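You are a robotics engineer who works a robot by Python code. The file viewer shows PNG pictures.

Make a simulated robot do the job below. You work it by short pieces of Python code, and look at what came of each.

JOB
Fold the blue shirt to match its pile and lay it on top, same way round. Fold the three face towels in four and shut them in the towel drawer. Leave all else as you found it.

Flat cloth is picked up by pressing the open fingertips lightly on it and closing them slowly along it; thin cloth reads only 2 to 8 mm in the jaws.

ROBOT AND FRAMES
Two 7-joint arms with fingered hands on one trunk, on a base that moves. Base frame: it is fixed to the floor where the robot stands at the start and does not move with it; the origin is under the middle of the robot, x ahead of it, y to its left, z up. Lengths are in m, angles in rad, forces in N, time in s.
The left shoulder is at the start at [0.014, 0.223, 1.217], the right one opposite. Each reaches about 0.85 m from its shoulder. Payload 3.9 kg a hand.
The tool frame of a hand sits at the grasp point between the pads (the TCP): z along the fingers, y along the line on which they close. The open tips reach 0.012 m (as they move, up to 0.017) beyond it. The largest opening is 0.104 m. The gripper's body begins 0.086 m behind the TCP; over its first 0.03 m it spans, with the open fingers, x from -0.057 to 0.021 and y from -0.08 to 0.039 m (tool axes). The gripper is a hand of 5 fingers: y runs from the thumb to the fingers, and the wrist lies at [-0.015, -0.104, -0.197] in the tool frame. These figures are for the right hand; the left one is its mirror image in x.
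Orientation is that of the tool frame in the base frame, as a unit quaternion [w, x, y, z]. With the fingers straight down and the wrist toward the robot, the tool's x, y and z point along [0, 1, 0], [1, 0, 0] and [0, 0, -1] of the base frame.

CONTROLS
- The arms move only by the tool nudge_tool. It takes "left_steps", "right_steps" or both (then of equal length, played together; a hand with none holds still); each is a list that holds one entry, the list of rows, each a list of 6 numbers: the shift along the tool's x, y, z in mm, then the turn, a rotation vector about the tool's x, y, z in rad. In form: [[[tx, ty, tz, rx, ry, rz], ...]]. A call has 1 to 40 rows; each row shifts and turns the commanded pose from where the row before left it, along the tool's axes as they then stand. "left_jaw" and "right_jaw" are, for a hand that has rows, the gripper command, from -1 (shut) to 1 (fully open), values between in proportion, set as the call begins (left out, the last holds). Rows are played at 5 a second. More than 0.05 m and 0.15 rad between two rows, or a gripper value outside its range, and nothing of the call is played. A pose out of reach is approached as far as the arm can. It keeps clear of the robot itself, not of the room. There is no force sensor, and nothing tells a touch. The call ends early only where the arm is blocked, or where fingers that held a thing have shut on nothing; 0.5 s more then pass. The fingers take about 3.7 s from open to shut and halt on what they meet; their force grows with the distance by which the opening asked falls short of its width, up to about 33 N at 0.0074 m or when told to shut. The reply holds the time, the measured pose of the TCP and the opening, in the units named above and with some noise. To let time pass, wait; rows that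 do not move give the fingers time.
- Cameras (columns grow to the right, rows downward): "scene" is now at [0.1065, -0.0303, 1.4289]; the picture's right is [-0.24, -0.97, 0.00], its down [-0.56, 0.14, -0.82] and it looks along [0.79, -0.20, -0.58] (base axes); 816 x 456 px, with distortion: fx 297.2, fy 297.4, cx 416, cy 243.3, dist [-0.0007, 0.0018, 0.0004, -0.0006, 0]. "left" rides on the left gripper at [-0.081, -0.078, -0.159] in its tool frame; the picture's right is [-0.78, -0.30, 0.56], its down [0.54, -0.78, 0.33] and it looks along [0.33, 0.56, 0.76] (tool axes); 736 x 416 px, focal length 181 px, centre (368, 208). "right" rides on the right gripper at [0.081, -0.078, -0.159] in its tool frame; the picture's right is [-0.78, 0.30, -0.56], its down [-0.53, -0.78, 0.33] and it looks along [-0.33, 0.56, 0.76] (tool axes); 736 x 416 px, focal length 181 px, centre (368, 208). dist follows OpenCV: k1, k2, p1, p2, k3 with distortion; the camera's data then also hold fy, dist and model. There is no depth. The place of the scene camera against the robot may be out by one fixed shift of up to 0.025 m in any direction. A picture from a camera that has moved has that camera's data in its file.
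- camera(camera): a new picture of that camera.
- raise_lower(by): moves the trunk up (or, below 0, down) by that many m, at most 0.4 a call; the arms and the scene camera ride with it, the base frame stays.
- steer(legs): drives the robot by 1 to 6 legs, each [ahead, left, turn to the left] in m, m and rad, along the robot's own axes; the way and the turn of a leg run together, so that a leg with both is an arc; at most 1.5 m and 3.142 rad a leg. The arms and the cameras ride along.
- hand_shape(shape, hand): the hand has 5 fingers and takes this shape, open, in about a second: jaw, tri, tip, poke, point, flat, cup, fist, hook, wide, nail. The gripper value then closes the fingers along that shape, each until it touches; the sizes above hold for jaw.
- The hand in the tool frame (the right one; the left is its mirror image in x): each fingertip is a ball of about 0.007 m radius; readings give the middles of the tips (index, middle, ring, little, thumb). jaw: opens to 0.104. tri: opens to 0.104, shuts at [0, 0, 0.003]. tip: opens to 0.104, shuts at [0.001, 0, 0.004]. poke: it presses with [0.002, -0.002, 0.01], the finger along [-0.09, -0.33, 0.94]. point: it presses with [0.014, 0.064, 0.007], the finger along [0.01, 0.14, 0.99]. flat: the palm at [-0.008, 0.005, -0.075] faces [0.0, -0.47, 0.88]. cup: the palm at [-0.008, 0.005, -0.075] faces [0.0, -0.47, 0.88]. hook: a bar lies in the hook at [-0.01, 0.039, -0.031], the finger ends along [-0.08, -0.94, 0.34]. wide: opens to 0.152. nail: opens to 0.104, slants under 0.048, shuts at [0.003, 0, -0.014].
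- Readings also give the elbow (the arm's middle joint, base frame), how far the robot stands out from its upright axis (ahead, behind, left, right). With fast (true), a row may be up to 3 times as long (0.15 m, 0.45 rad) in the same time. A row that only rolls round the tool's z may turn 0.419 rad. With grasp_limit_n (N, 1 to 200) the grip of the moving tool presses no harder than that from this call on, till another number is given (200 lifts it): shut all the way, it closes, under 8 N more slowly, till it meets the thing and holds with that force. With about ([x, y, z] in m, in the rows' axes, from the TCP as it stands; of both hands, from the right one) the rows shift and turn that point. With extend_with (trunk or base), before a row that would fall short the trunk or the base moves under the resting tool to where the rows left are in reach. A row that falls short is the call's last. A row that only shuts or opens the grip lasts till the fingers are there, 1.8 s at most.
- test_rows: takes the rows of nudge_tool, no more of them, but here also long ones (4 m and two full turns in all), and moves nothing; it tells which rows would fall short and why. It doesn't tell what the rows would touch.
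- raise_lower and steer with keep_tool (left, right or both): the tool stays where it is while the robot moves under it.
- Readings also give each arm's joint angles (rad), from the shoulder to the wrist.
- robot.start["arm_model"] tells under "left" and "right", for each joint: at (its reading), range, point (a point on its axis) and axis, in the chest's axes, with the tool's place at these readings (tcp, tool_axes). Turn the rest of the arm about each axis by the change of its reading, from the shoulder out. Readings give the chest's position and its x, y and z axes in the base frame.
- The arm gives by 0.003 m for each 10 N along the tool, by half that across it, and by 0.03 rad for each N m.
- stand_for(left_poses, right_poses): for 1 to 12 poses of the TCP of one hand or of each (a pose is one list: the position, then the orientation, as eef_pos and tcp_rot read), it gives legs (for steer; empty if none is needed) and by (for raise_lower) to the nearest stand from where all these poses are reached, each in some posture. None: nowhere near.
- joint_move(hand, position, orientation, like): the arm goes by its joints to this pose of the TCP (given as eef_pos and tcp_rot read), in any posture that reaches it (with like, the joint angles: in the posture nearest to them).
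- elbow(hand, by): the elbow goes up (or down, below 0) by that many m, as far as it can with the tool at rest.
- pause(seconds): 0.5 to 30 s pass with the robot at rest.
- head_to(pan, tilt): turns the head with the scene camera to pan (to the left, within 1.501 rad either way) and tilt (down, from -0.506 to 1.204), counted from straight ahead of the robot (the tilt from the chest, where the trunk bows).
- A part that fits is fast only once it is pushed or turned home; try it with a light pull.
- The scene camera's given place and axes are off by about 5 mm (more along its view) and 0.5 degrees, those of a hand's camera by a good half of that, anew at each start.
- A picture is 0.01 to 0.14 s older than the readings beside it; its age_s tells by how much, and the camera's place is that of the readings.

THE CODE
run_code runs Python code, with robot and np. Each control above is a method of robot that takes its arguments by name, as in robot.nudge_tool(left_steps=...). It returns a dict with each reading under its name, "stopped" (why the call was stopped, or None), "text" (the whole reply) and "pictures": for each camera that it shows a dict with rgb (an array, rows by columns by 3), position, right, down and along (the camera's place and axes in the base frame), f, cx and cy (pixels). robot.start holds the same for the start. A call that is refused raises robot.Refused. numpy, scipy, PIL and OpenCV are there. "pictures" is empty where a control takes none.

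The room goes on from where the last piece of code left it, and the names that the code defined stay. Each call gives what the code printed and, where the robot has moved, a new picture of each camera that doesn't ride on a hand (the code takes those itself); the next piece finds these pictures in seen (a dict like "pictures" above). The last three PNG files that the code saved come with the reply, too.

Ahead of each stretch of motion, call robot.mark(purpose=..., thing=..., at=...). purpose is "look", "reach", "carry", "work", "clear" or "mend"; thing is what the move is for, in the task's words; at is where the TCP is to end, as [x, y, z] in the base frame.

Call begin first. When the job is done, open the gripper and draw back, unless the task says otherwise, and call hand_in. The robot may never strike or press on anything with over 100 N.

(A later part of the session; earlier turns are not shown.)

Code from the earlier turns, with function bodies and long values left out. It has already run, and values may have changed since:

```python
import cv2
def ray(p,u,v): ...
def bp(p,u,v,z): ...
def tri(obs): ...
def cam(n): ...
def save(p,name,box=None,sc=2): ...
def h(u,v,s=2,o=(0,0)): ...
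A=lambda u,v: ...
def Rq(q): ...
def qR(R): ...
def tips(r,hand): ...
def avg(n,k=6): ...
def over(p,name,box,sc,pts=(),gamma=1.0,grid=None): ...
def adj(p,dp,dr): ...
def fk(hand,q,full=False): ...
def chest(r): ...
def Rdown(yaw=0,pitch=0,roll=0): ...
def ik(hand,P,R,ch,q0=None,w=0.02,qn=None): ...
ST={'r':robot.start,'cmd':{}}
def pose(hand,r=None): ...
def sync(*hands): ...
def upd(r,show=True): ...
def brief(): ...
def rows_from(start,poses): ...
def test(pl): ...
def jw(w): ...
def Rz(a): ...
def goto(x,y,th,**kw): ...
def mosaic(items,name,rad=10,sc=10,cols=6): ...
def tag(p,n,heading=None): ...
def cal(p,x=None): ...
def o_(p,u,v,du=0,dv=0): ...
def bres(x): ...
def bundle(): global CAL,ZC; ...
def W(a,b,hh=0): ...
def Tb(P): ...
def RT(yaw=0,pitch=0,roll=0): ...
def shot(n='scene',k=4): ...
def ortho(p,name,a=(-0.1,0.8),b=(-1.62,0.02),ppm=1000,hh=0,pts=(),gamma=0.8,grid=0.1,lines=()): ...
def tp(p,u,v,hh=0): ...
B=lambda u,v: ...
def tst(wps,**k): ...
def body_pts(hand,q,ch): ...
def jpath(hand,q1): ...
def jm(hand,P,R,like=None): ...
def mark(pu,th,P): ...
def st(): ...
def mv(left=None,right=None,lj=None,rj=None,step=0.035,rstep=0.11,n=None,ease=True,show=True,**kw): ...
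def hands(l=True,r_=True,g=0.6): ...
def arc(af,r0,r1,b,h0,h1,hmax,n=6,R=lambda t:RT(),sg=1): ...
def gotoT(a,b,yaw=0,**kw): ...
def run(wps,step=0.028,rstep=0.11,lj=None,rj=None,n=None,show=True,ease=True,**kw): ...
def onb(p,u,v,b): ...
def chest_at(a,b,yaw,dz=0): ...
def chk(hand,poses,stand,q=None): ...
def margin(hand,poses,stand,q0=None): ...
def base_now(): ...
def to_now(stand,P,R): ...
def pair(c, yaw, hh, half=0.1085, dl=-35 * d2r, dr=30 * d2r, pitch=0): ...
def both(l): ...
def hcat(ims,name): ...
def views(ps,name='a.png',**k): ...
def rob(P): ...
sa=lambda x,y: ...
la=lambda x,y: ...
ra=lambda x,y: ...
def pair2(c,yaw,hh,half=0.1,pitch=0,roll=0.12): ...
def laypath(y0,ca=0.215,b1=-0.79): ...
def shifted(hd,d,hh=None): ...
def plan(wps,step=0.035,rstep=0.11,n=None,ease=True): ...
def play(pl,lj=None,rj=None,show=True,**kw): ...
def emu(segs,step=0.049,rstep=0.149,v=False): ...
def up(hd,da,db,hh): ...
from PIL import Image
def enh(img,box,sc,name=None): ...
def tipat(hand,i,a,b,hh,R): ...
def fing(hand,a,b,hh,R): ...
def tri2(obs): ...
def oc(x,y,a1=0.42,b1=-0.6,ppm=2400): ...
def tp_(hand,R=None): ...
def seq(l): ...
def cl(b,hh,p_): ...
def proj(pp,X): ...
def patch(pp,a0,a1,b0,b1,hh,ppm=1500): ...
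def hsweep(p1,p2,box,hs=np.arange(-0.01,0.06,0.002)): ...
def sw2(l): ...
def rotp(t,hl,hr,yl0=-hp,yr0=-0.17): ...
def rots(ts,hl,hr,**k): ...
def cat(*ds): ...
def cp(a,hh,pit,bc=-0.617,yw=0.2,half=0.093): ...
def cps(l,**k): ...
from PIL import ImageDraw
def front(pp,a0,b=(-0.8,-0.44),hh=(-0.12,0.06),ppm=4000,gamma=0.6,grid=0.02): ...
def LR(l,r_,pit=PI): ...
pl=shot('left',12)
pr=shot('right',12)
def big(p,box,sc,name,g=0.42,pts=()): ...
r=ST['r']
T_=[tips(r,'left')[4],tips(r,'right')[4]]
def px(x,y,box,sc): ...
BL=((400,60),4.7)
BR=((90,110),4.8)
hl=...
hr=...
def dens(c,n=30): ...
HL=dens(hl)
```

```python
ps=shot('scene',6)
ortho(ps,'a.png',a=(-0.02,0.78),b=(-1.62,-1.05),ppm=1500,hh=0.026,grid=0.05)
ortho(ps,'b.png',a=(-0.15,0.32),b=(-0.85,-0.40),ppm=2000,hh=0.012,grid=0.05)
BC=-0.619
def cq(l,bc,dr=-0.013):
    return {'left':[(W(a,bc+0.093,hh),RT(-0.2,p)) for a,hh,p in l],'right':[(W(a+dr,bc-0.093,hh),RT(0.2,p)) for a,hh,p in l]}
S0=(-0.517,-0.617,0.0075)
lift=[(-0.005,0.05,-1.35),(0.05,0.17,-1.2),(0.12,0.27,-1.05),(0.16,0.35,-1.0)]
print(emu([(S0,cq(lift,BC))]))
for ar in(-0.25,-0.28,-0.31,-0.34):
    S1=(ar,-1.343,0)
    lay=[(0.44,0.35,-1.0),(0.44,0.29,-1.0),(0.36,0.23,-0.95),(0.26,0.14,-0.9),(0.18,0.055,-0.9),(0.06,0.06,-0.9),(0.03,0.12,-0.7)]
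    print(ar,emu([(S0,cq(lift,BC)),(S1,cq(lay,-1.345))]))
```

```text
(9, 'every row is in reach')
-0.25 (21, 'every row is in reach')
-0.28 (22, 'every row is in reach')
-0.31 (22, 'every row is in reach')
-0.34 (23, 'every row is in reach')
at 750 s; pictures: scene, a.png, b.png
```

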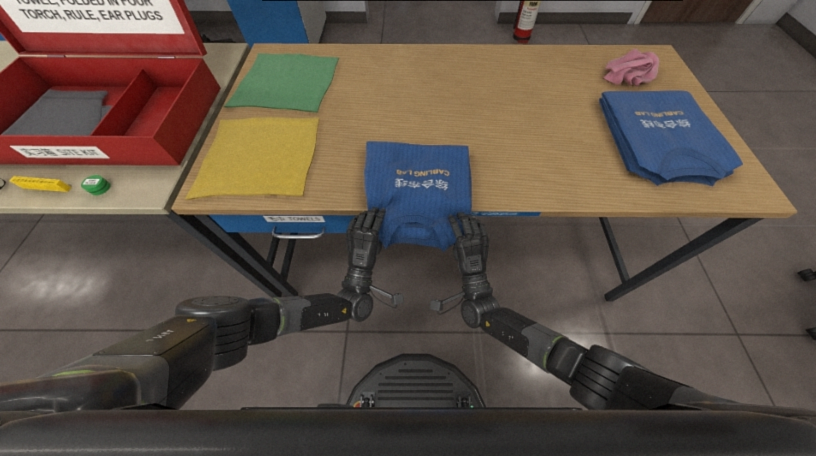

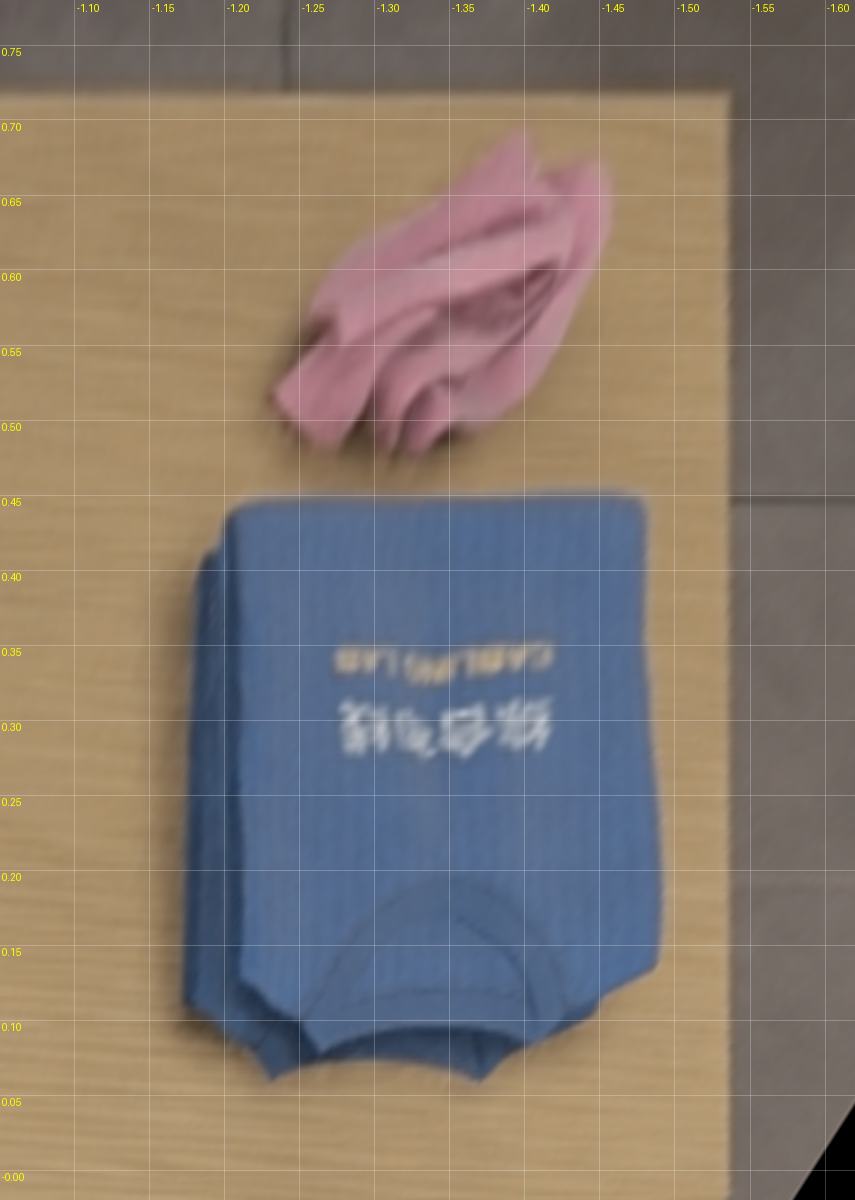

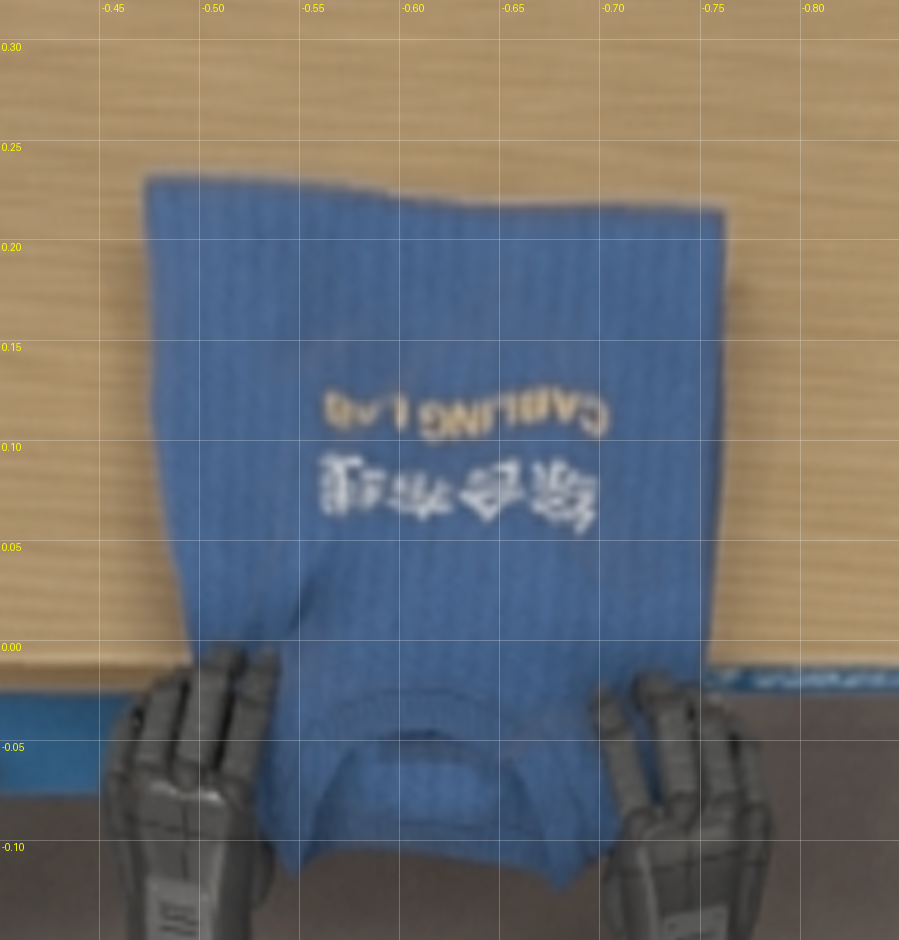

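```python
mark('carry','blue shirt',W(0.07,BC,0.20))
run(cat(cq([(-0.012,0.05,-1.35)],BC,-0.010),cq([(0.07,0.20,-1.17)],BC,-0.003)),step=0.022)
brief()
pl=shot('left',3); pr=shot('right',3)
M=Image.new('RGB',(1472,832*2))
M.paste(over(pl,None,(0,0,736,416),2,[],0.6),(0,0)); M.paste(over(pr,None,(0,0,736,416),2,[],0.6),(0,832)); M.save('a.png')
```

```text
t 754.7
left T [ 0.071  -0.5261  0.2   ] err [ 1.  -0.1  0. ] rot [-0.004 -0.002  0.004] w 0.0 tips h [209.2, 206.7, 199.0, 206.8, 195.8]
right T [ 0.0677 -0.7119  0.1992] err [ 0.7  0.1 -0.8] rot [ 0.004 -0.002  0.003] w 0.0034 tips h [208.2, 207.0, 203.8, 208.4, 194.5]
t 754.7 stopped None base [0.1368, -0.7737, -0.052] chest [0.112, -0.7715, 1.2172] out [0.61, 0.35, 0.47, 0.4]
  left [0.7292, -0.7181, 0.984] w 0.0 err [ 1.  -0.2  0. ] q [0.904, 0.635, -1.477, 1.705, -1.045, -1.026, 2.019] el [0.388, -0.385, 1.045]
  right [0.7148, -0.9034, 0.9832] w 0.0034 err [ 0.7  0.  -0.8] q [0.314, 0.358, -0.607, 1.724, -1.288, -0.428, 1.663] el [0.239, -1.107, 0.925]
at 755 s; pictures: scene, a.png
```

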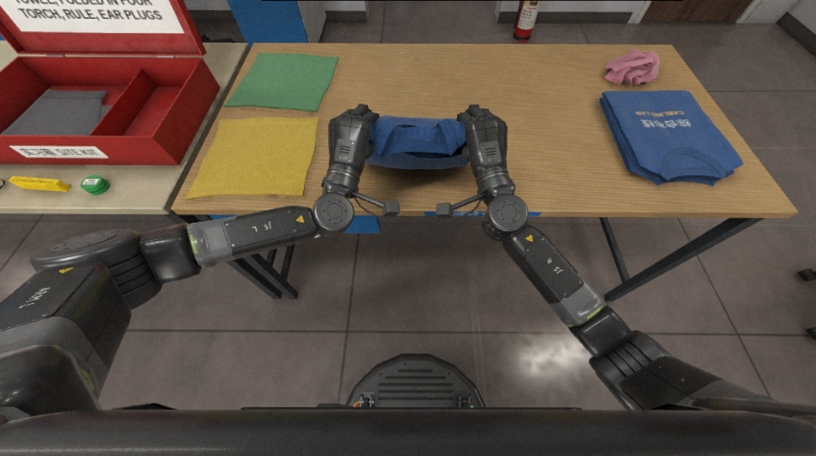

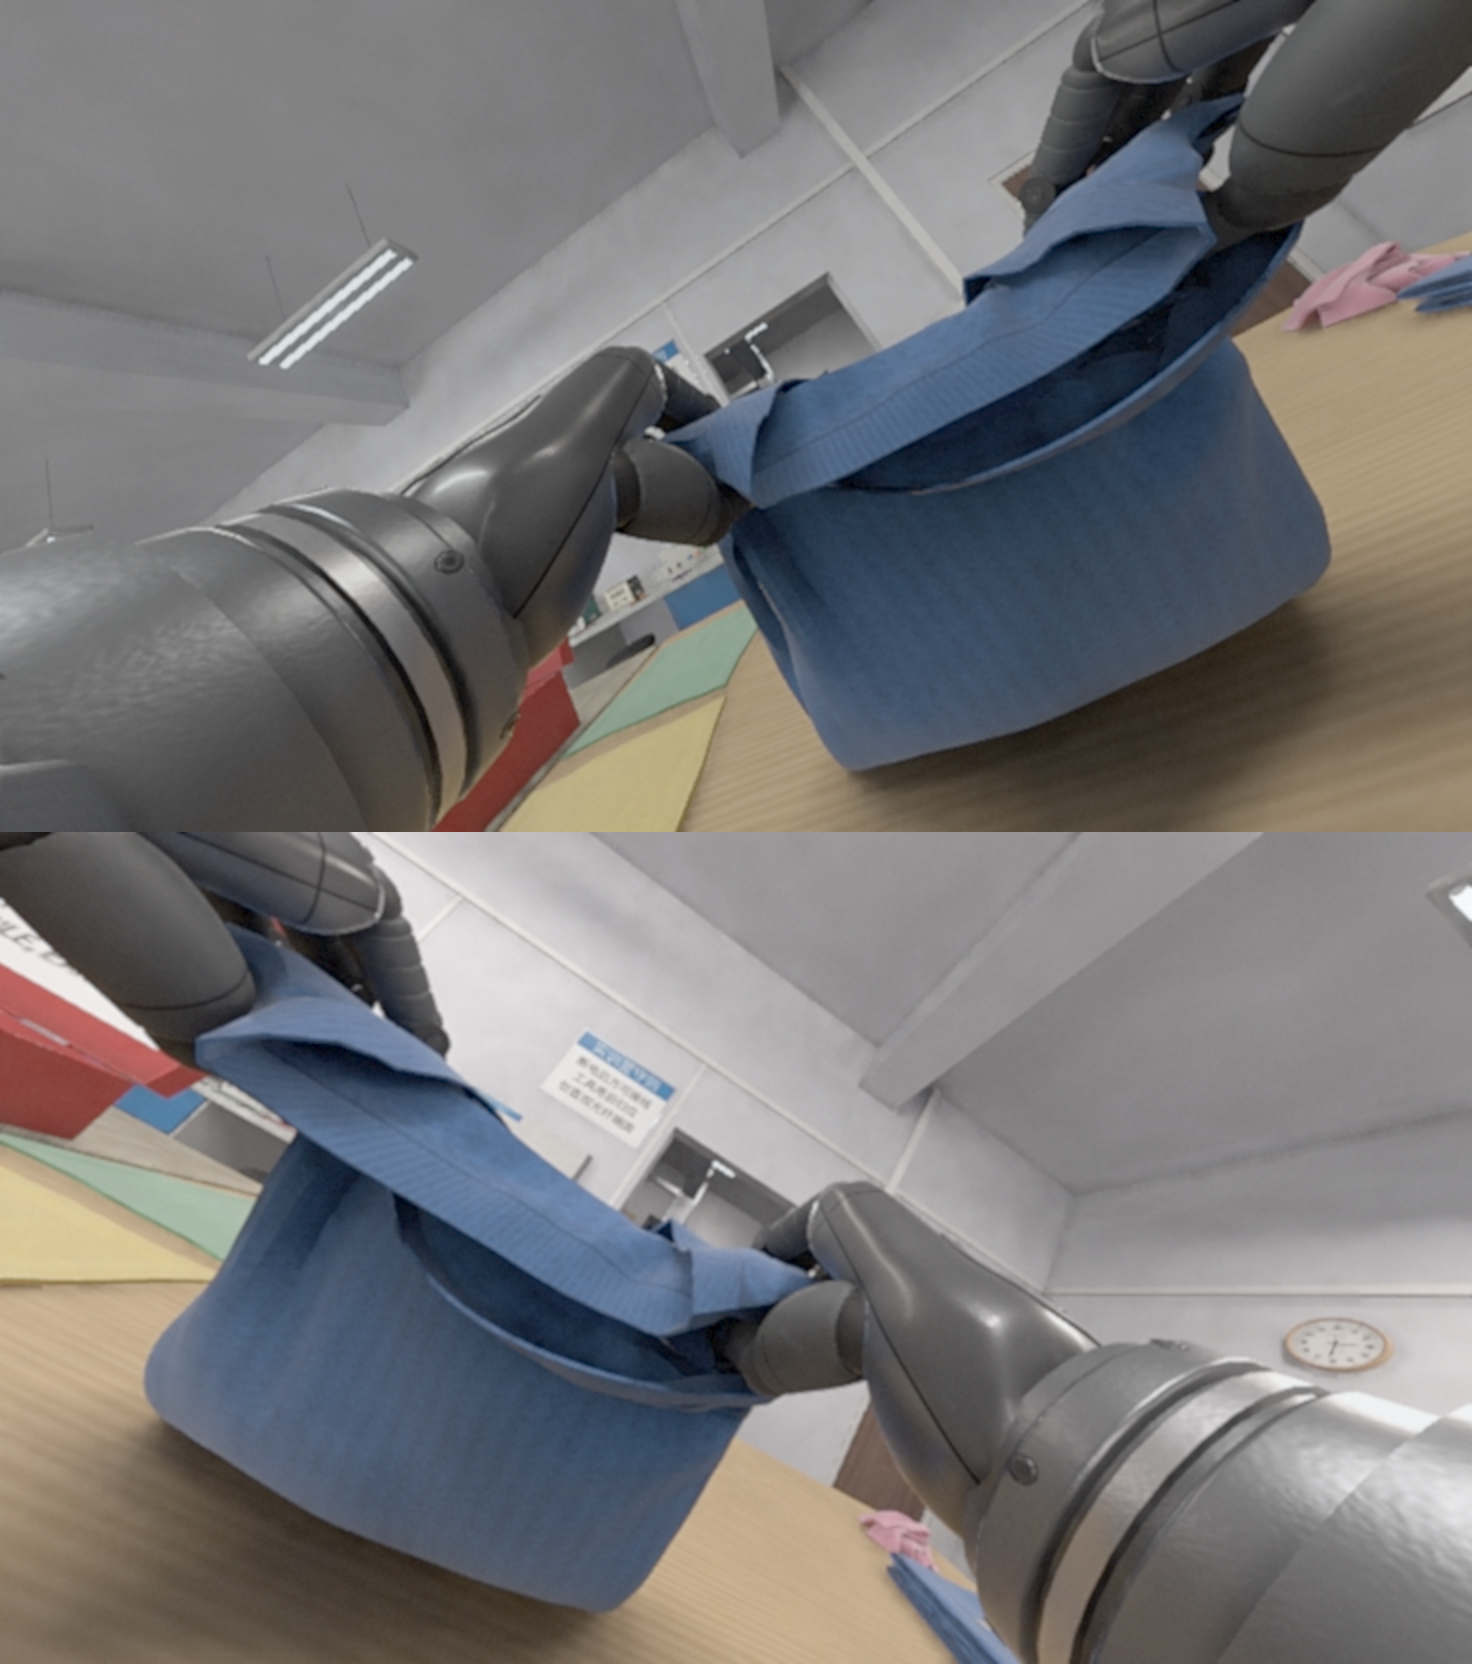

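```python
mark('carry','blue shirt',W(0.38,-1.345,0.325))
run(cat(cq([(0.12,0.27,-1.07)],BC,0),cq([(0.16,0.325,-1.0)],BC,0.002)),step=0.025)
def both(name='a.png',g=0.6):
    global pl,pr
    pl=shot('left',3); pr=shot('right',3)
    M=Image.new('RGB',(1472,832*2))
    M.paste(over(pl,None,(0,0,736,416),2,[],g),(0,0)); M.paste(over(pr,None,(0,0,736,416),2,[],g),(0,832)); M.save(name)
both()
```

```text
t 757.0
left T [ 0.1604 -0.5262  0.3254] err [ 0.4 -0.2  0.4] rot [-0.002 -0.001 -0.   ] w 0.0 tips h [332.7, 328.9, 324.9, 334.0, 321.4]
right T [ 0.1628 -0.7118  0.324 ] err [ 0.8  0.2 -1. ] rot [0.001 0.004 0.004] w 0.0031 tips h [331.4, 330.3, 327.8, 334.7, 319.6]
at 761 s; pictures: scene, a.png
```

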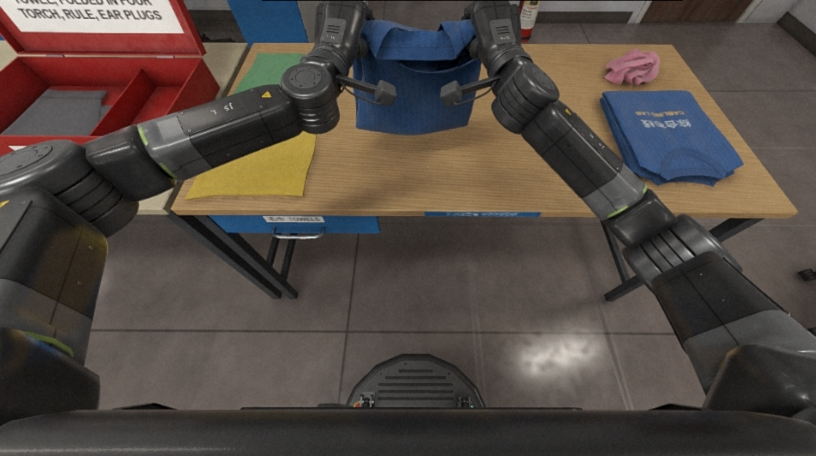

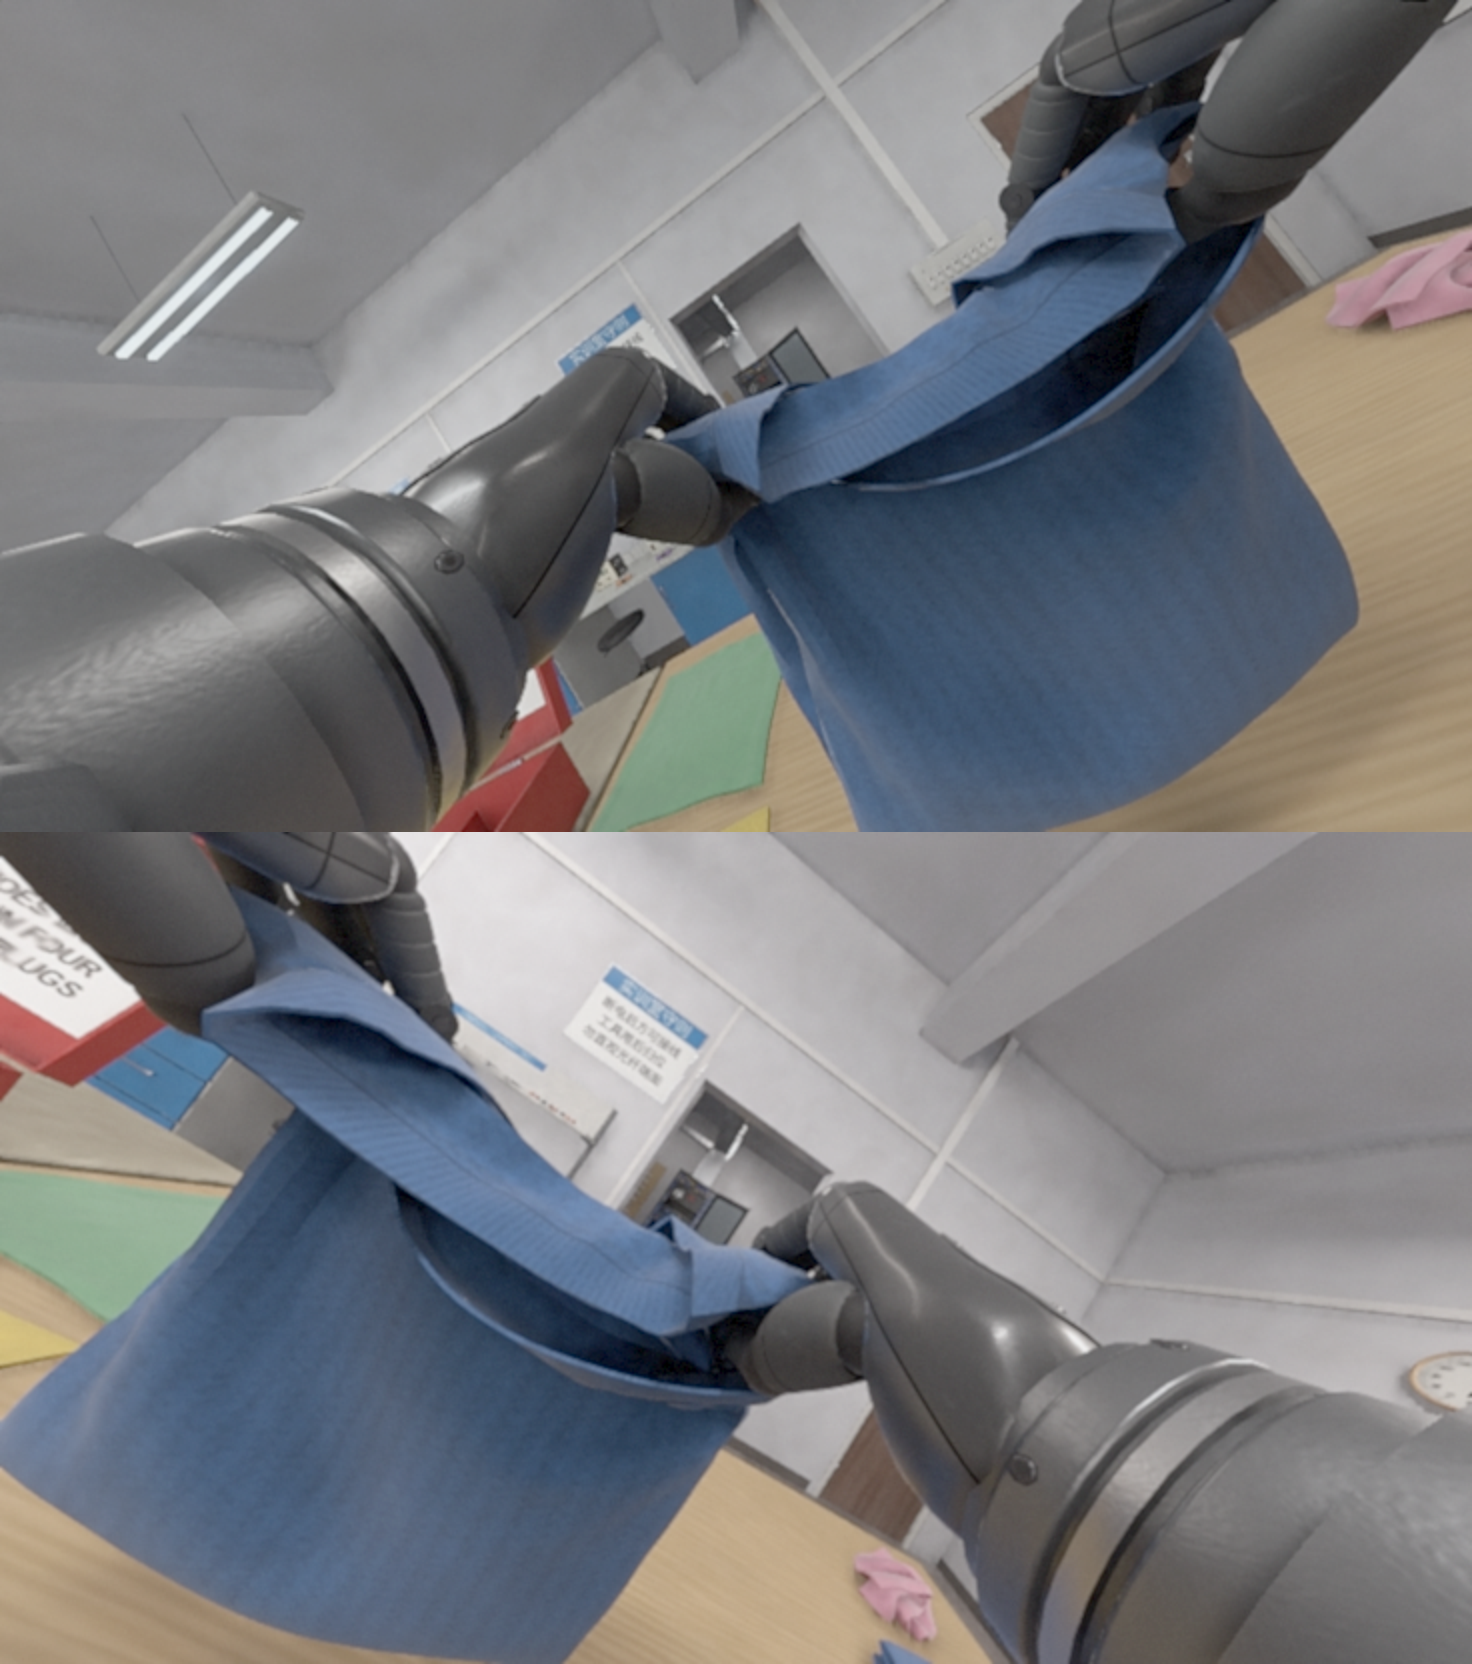

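```python
ps=shot('scene',3)
def T3(obs):
    X,_=tri(obs); return np.round(Tb(X),3),[np.round(np.ravel(proj(p,X[None]))-[u,v],1).tolist() for p,u,v in obs]
print(T3([(ps,357,128),(pr,0,316)])); print(T3([(ps,470,125),(pl,678,311),(pr,281,417)]))
over(ps,'b.png',(330,0,500,160),6,[],0.7,grid=10)
S1=(-0.29,-1.343,0)
gotoT(*S1); sync(); st()
ps=shot('scene',4)
over(ps,'a.png',(260,0,580,330),3.5,[],0.7,grid=20)
```

```text
(array([ 0.195, -0.463,  0.084]), [[0.6, 1.1], [3.2, -3.7]])
(array([ 0.207, -0.754,  0.086]), [[-0.8, 0.7], [-2.1, -1.8], [1.2, 0.7]])
t 771.5 stopped None base [0.316, -1.5076, -0.07] chest [0.2905, -1.5006, 1.2178] out [0.7, 0.35, 0.46, 0.43]
  left [0.9966, -1.4633, 1.1097] w 0.0 err [0. 0. 0.] q [1.278, 0.602, -1.412, 1.63, -0.365, -0.81, 1.653] el [0.624, -1.133, 1.136]
  right [0.9846, -1.6484, 1.1086] w 0.0031 err [0. 0. 0.] q [0.892, 0.463, -0.829, 1.628, -0.283, -0.656, 1.091] el [0.541, -1.877, 1.037]
robot T [-0.2945 -1.3388] -0.01050000000000001
left T [ 0.3823 -1.2541  0.3257] err [0. 0. 0.] rot [0. 0. 0.] w 0.0 tips h [333.0, 329.2, 325.2, 334.3, 322.0]
right T [ 0.3813 -1.4396  0.3246] err [0. 0. 0.] rot [0. 0. 0.] w 0.0031 tips h [332.0, 330.9, 328.5, 335.3, 320.2]
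at 775 s; pictures: scene, b.png, a.png
```

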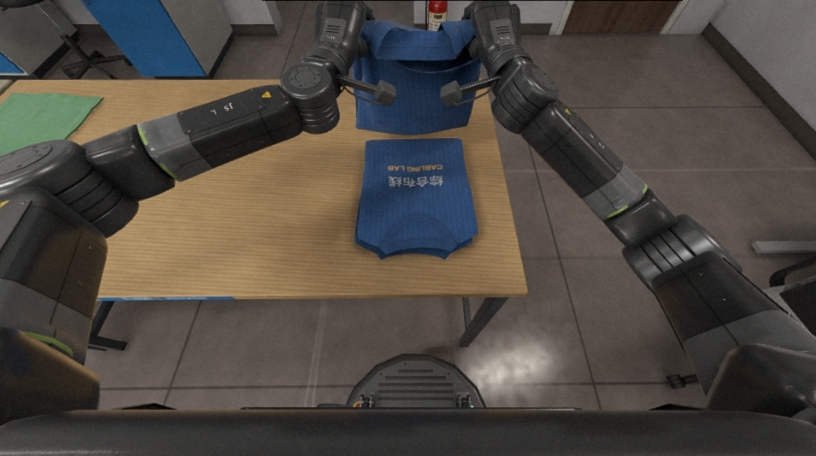

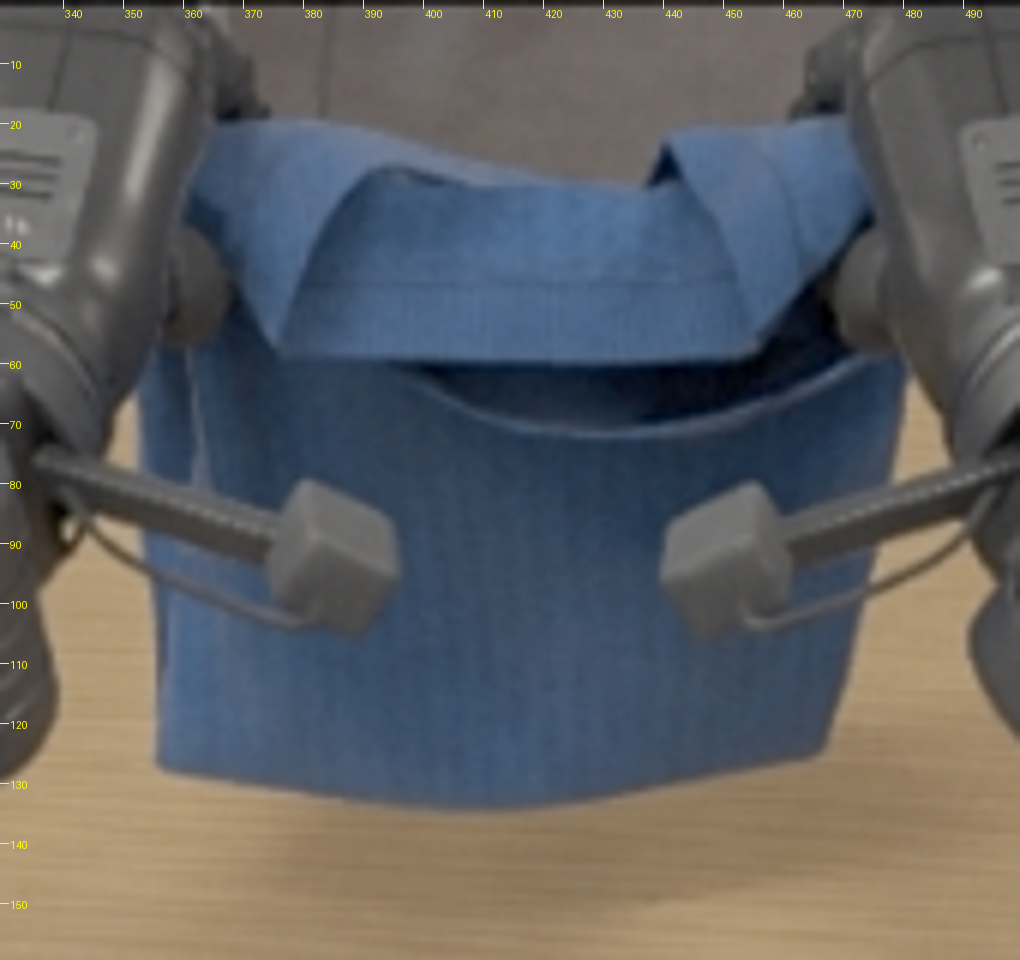

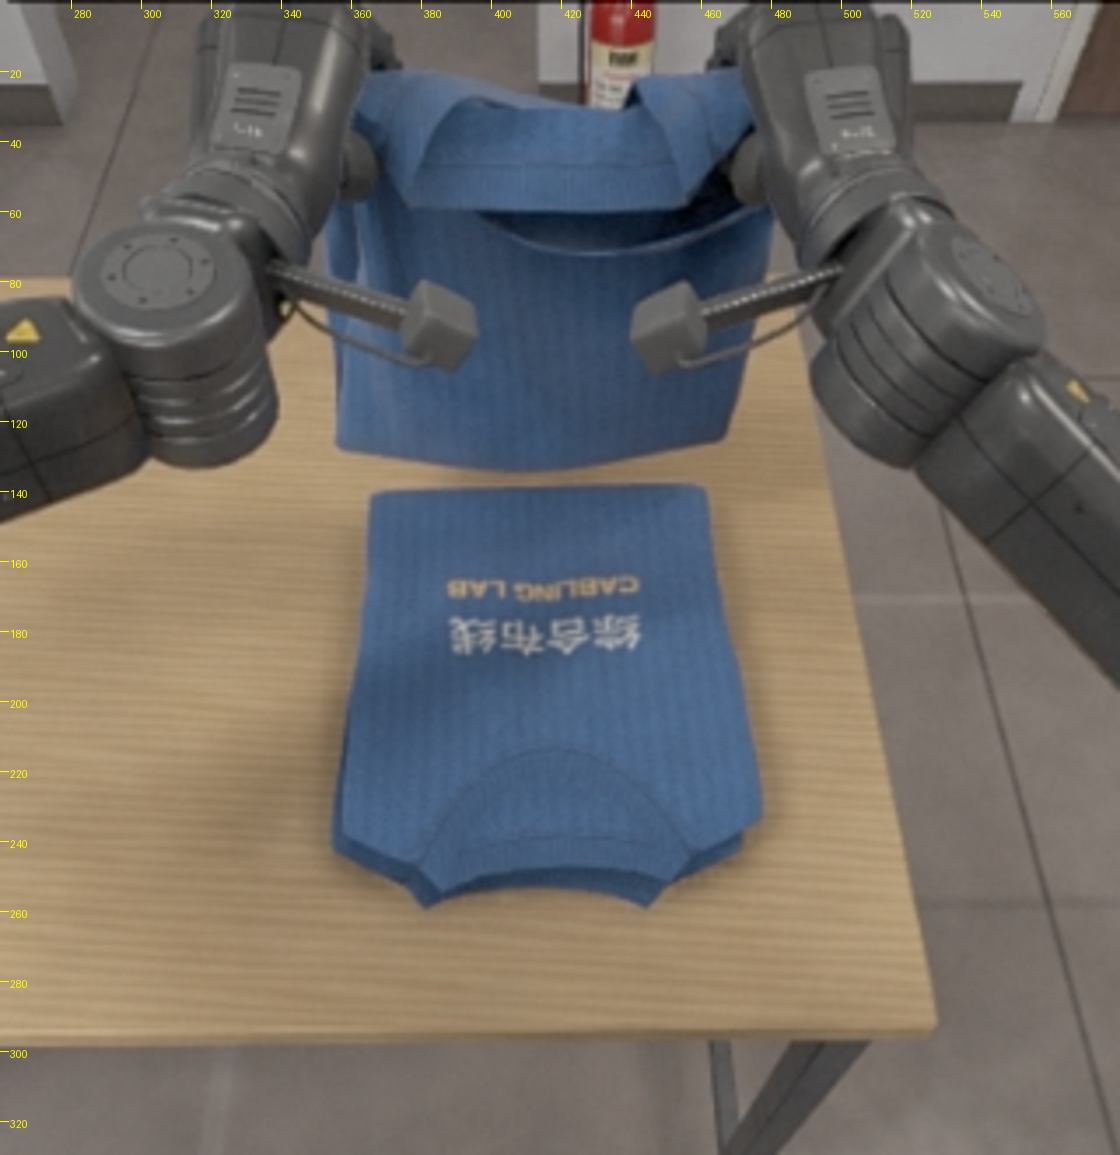

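```python
ortho(ps,'a.png',a=(-0.02,0.56),b=(-1.62,-1.10),ppm=1700,hh=0.026,grid=0.05)
both('b.png')
pp=ps
print(T3([(ps,355.8,127.5),(pr,0,316)])); print(T3([(ps,466.5,124.8),(pl,678,311),(pr,281,417)]))
```

```text
(array([ 0.422, -1.19 ,  0.081]), [[0.8, 1.6], [4.3, -5.0]])
(array([ 0.415, -1.477,  0.097]), [[0.6, 0.1], [-0.9, -1.4], [-2.2, 0.3]])
at 781 s; pictures: a.png, b.png
```

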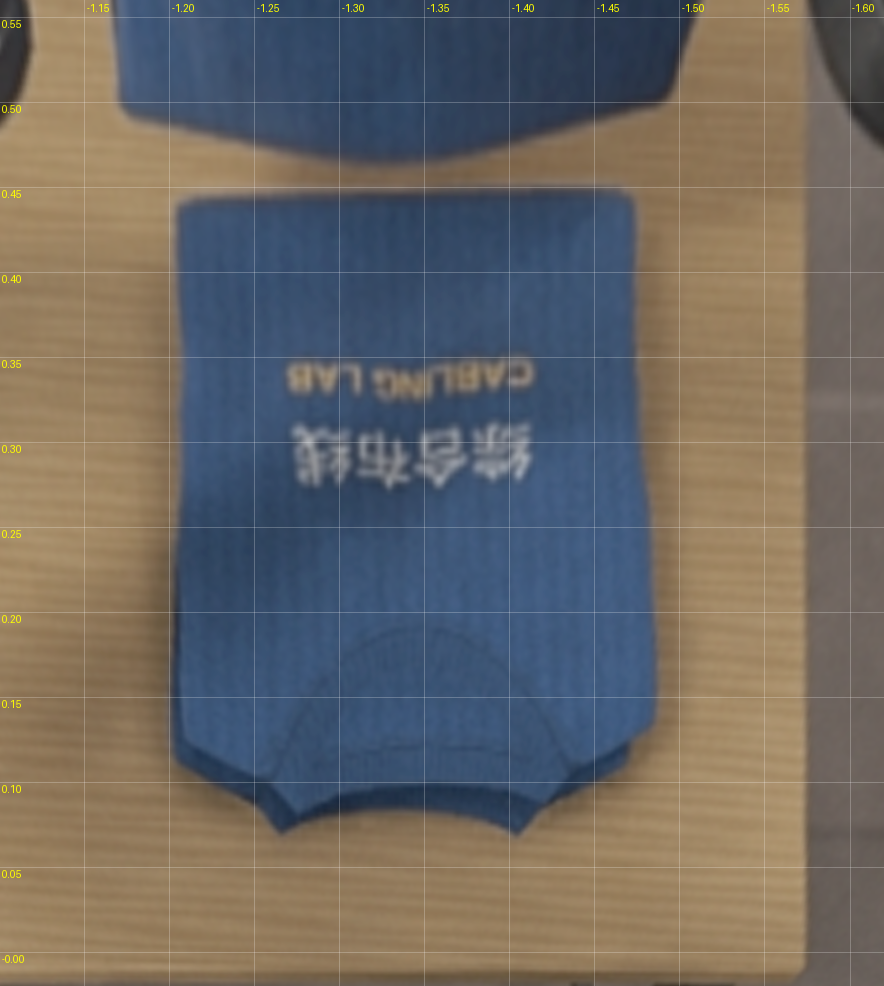

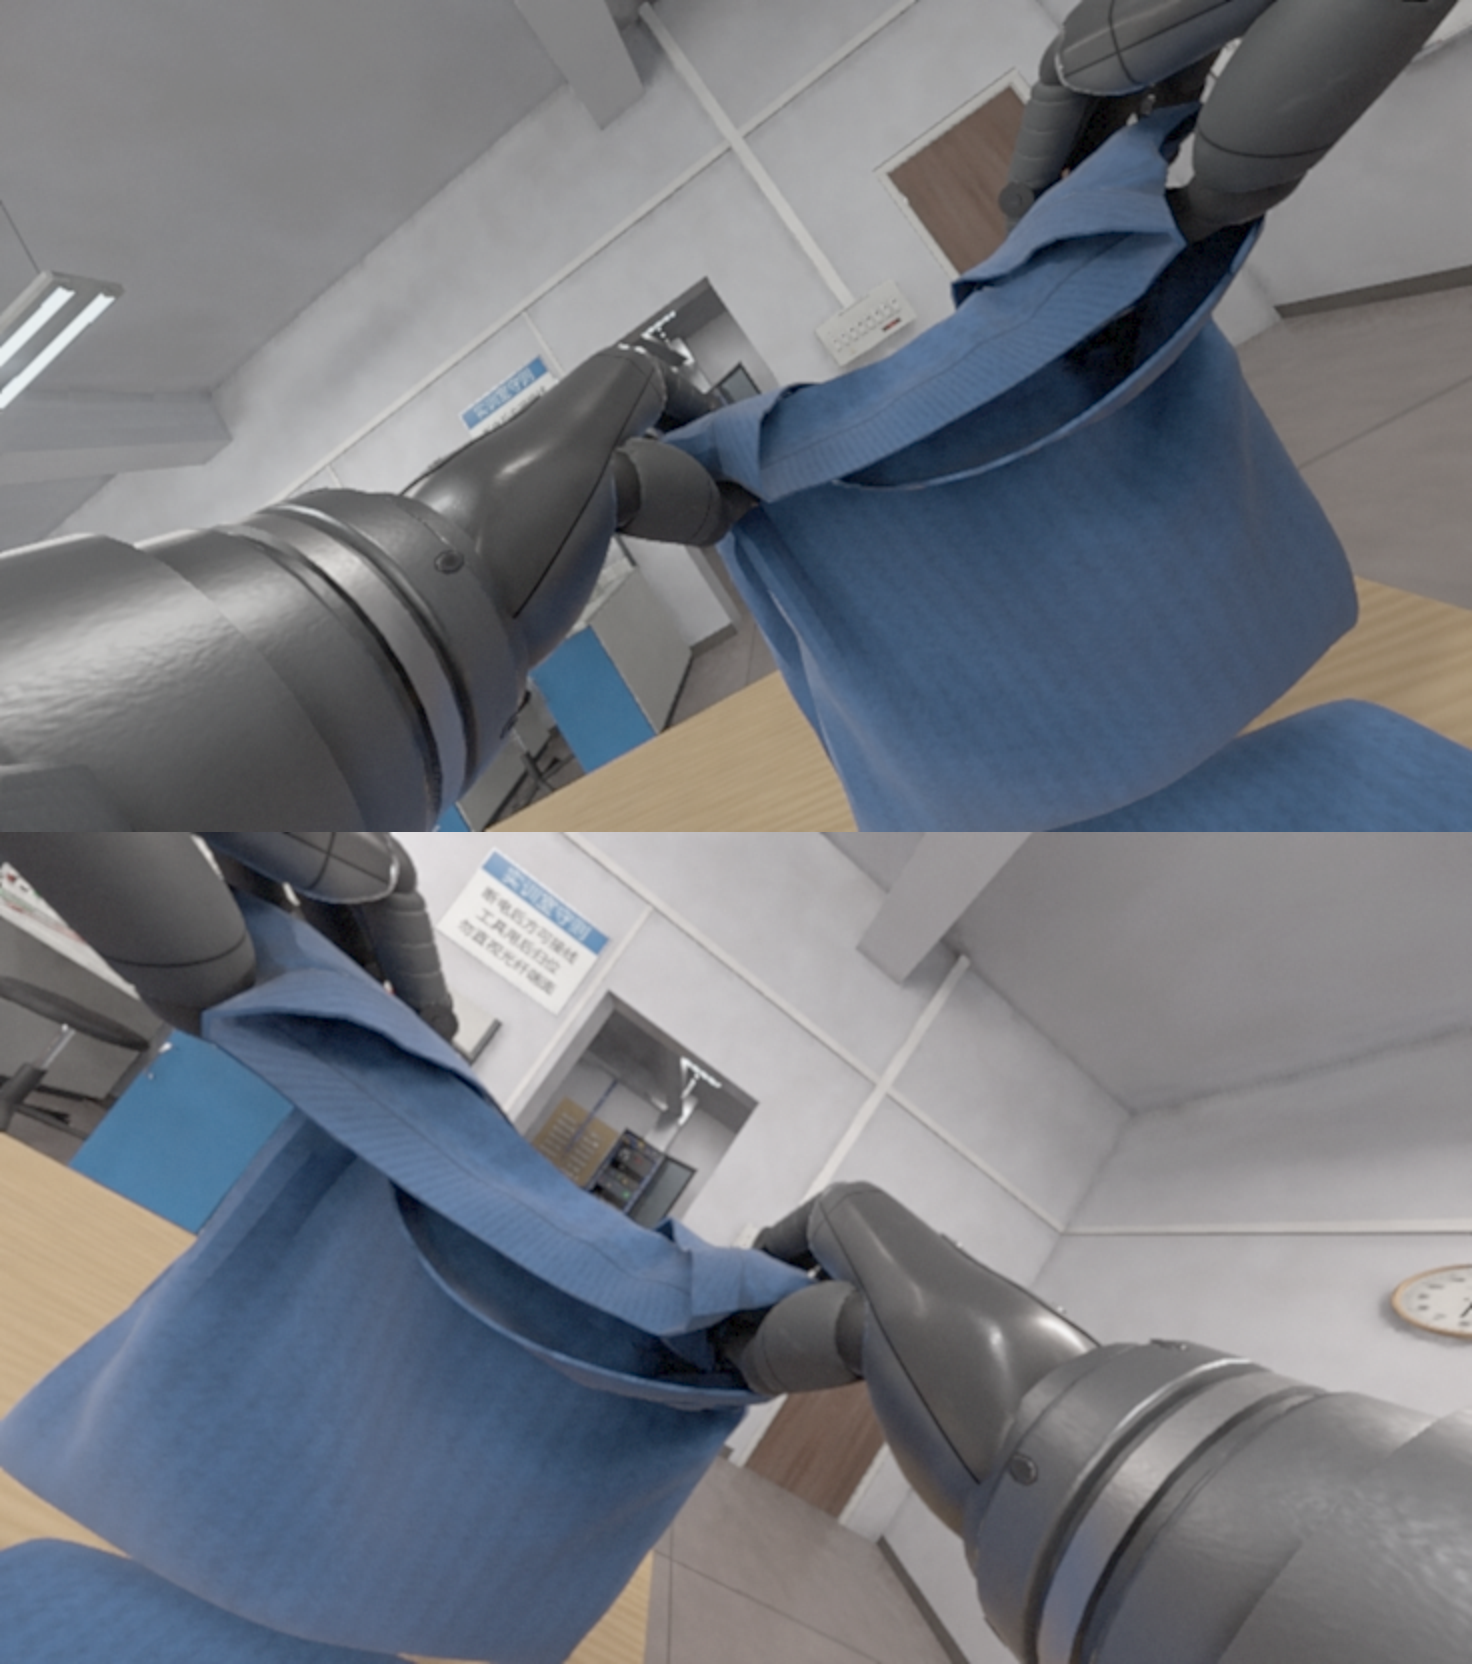

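```python
BC=-1.349
mark('carry','blue shirt',W(0.19,BC,0.06))
run(cq([(0.408,0.295,-1.0),(0.405,0.262,-1.0),(0.375,0.228,-1.0),(0.305,0.175,-0.97),(0.24,0.118,-0.95)],BC,0.003),step=0.016)
ps=shot('scene',4)
ortho(ps,'a.png',a=(-0.02,0.56),b=(-1.62,-1.10),ppm=1700,hh=0.04,grid=0.05)
both('b.png')
```

```text
t 787.5
left T [ 0.2399 -1.2569  0.1178] err [-0.1 -0.9 -0.2] rot [-0.001  0.001 -0.001] w 0.0 tips h [124.5, 120.9, 117.5, 126.9, 114.1]
right T [ 0.2433 -1.4432  0.1181] err [ 0.3 -1.2  0.1] rot [ 0.002 -0.001 -0.001] w 0.0031 tips h [125.0, 124.0, 121.7, 129.1, 113.8]
at 795 s; pictures: scene, a.png, b.png
```

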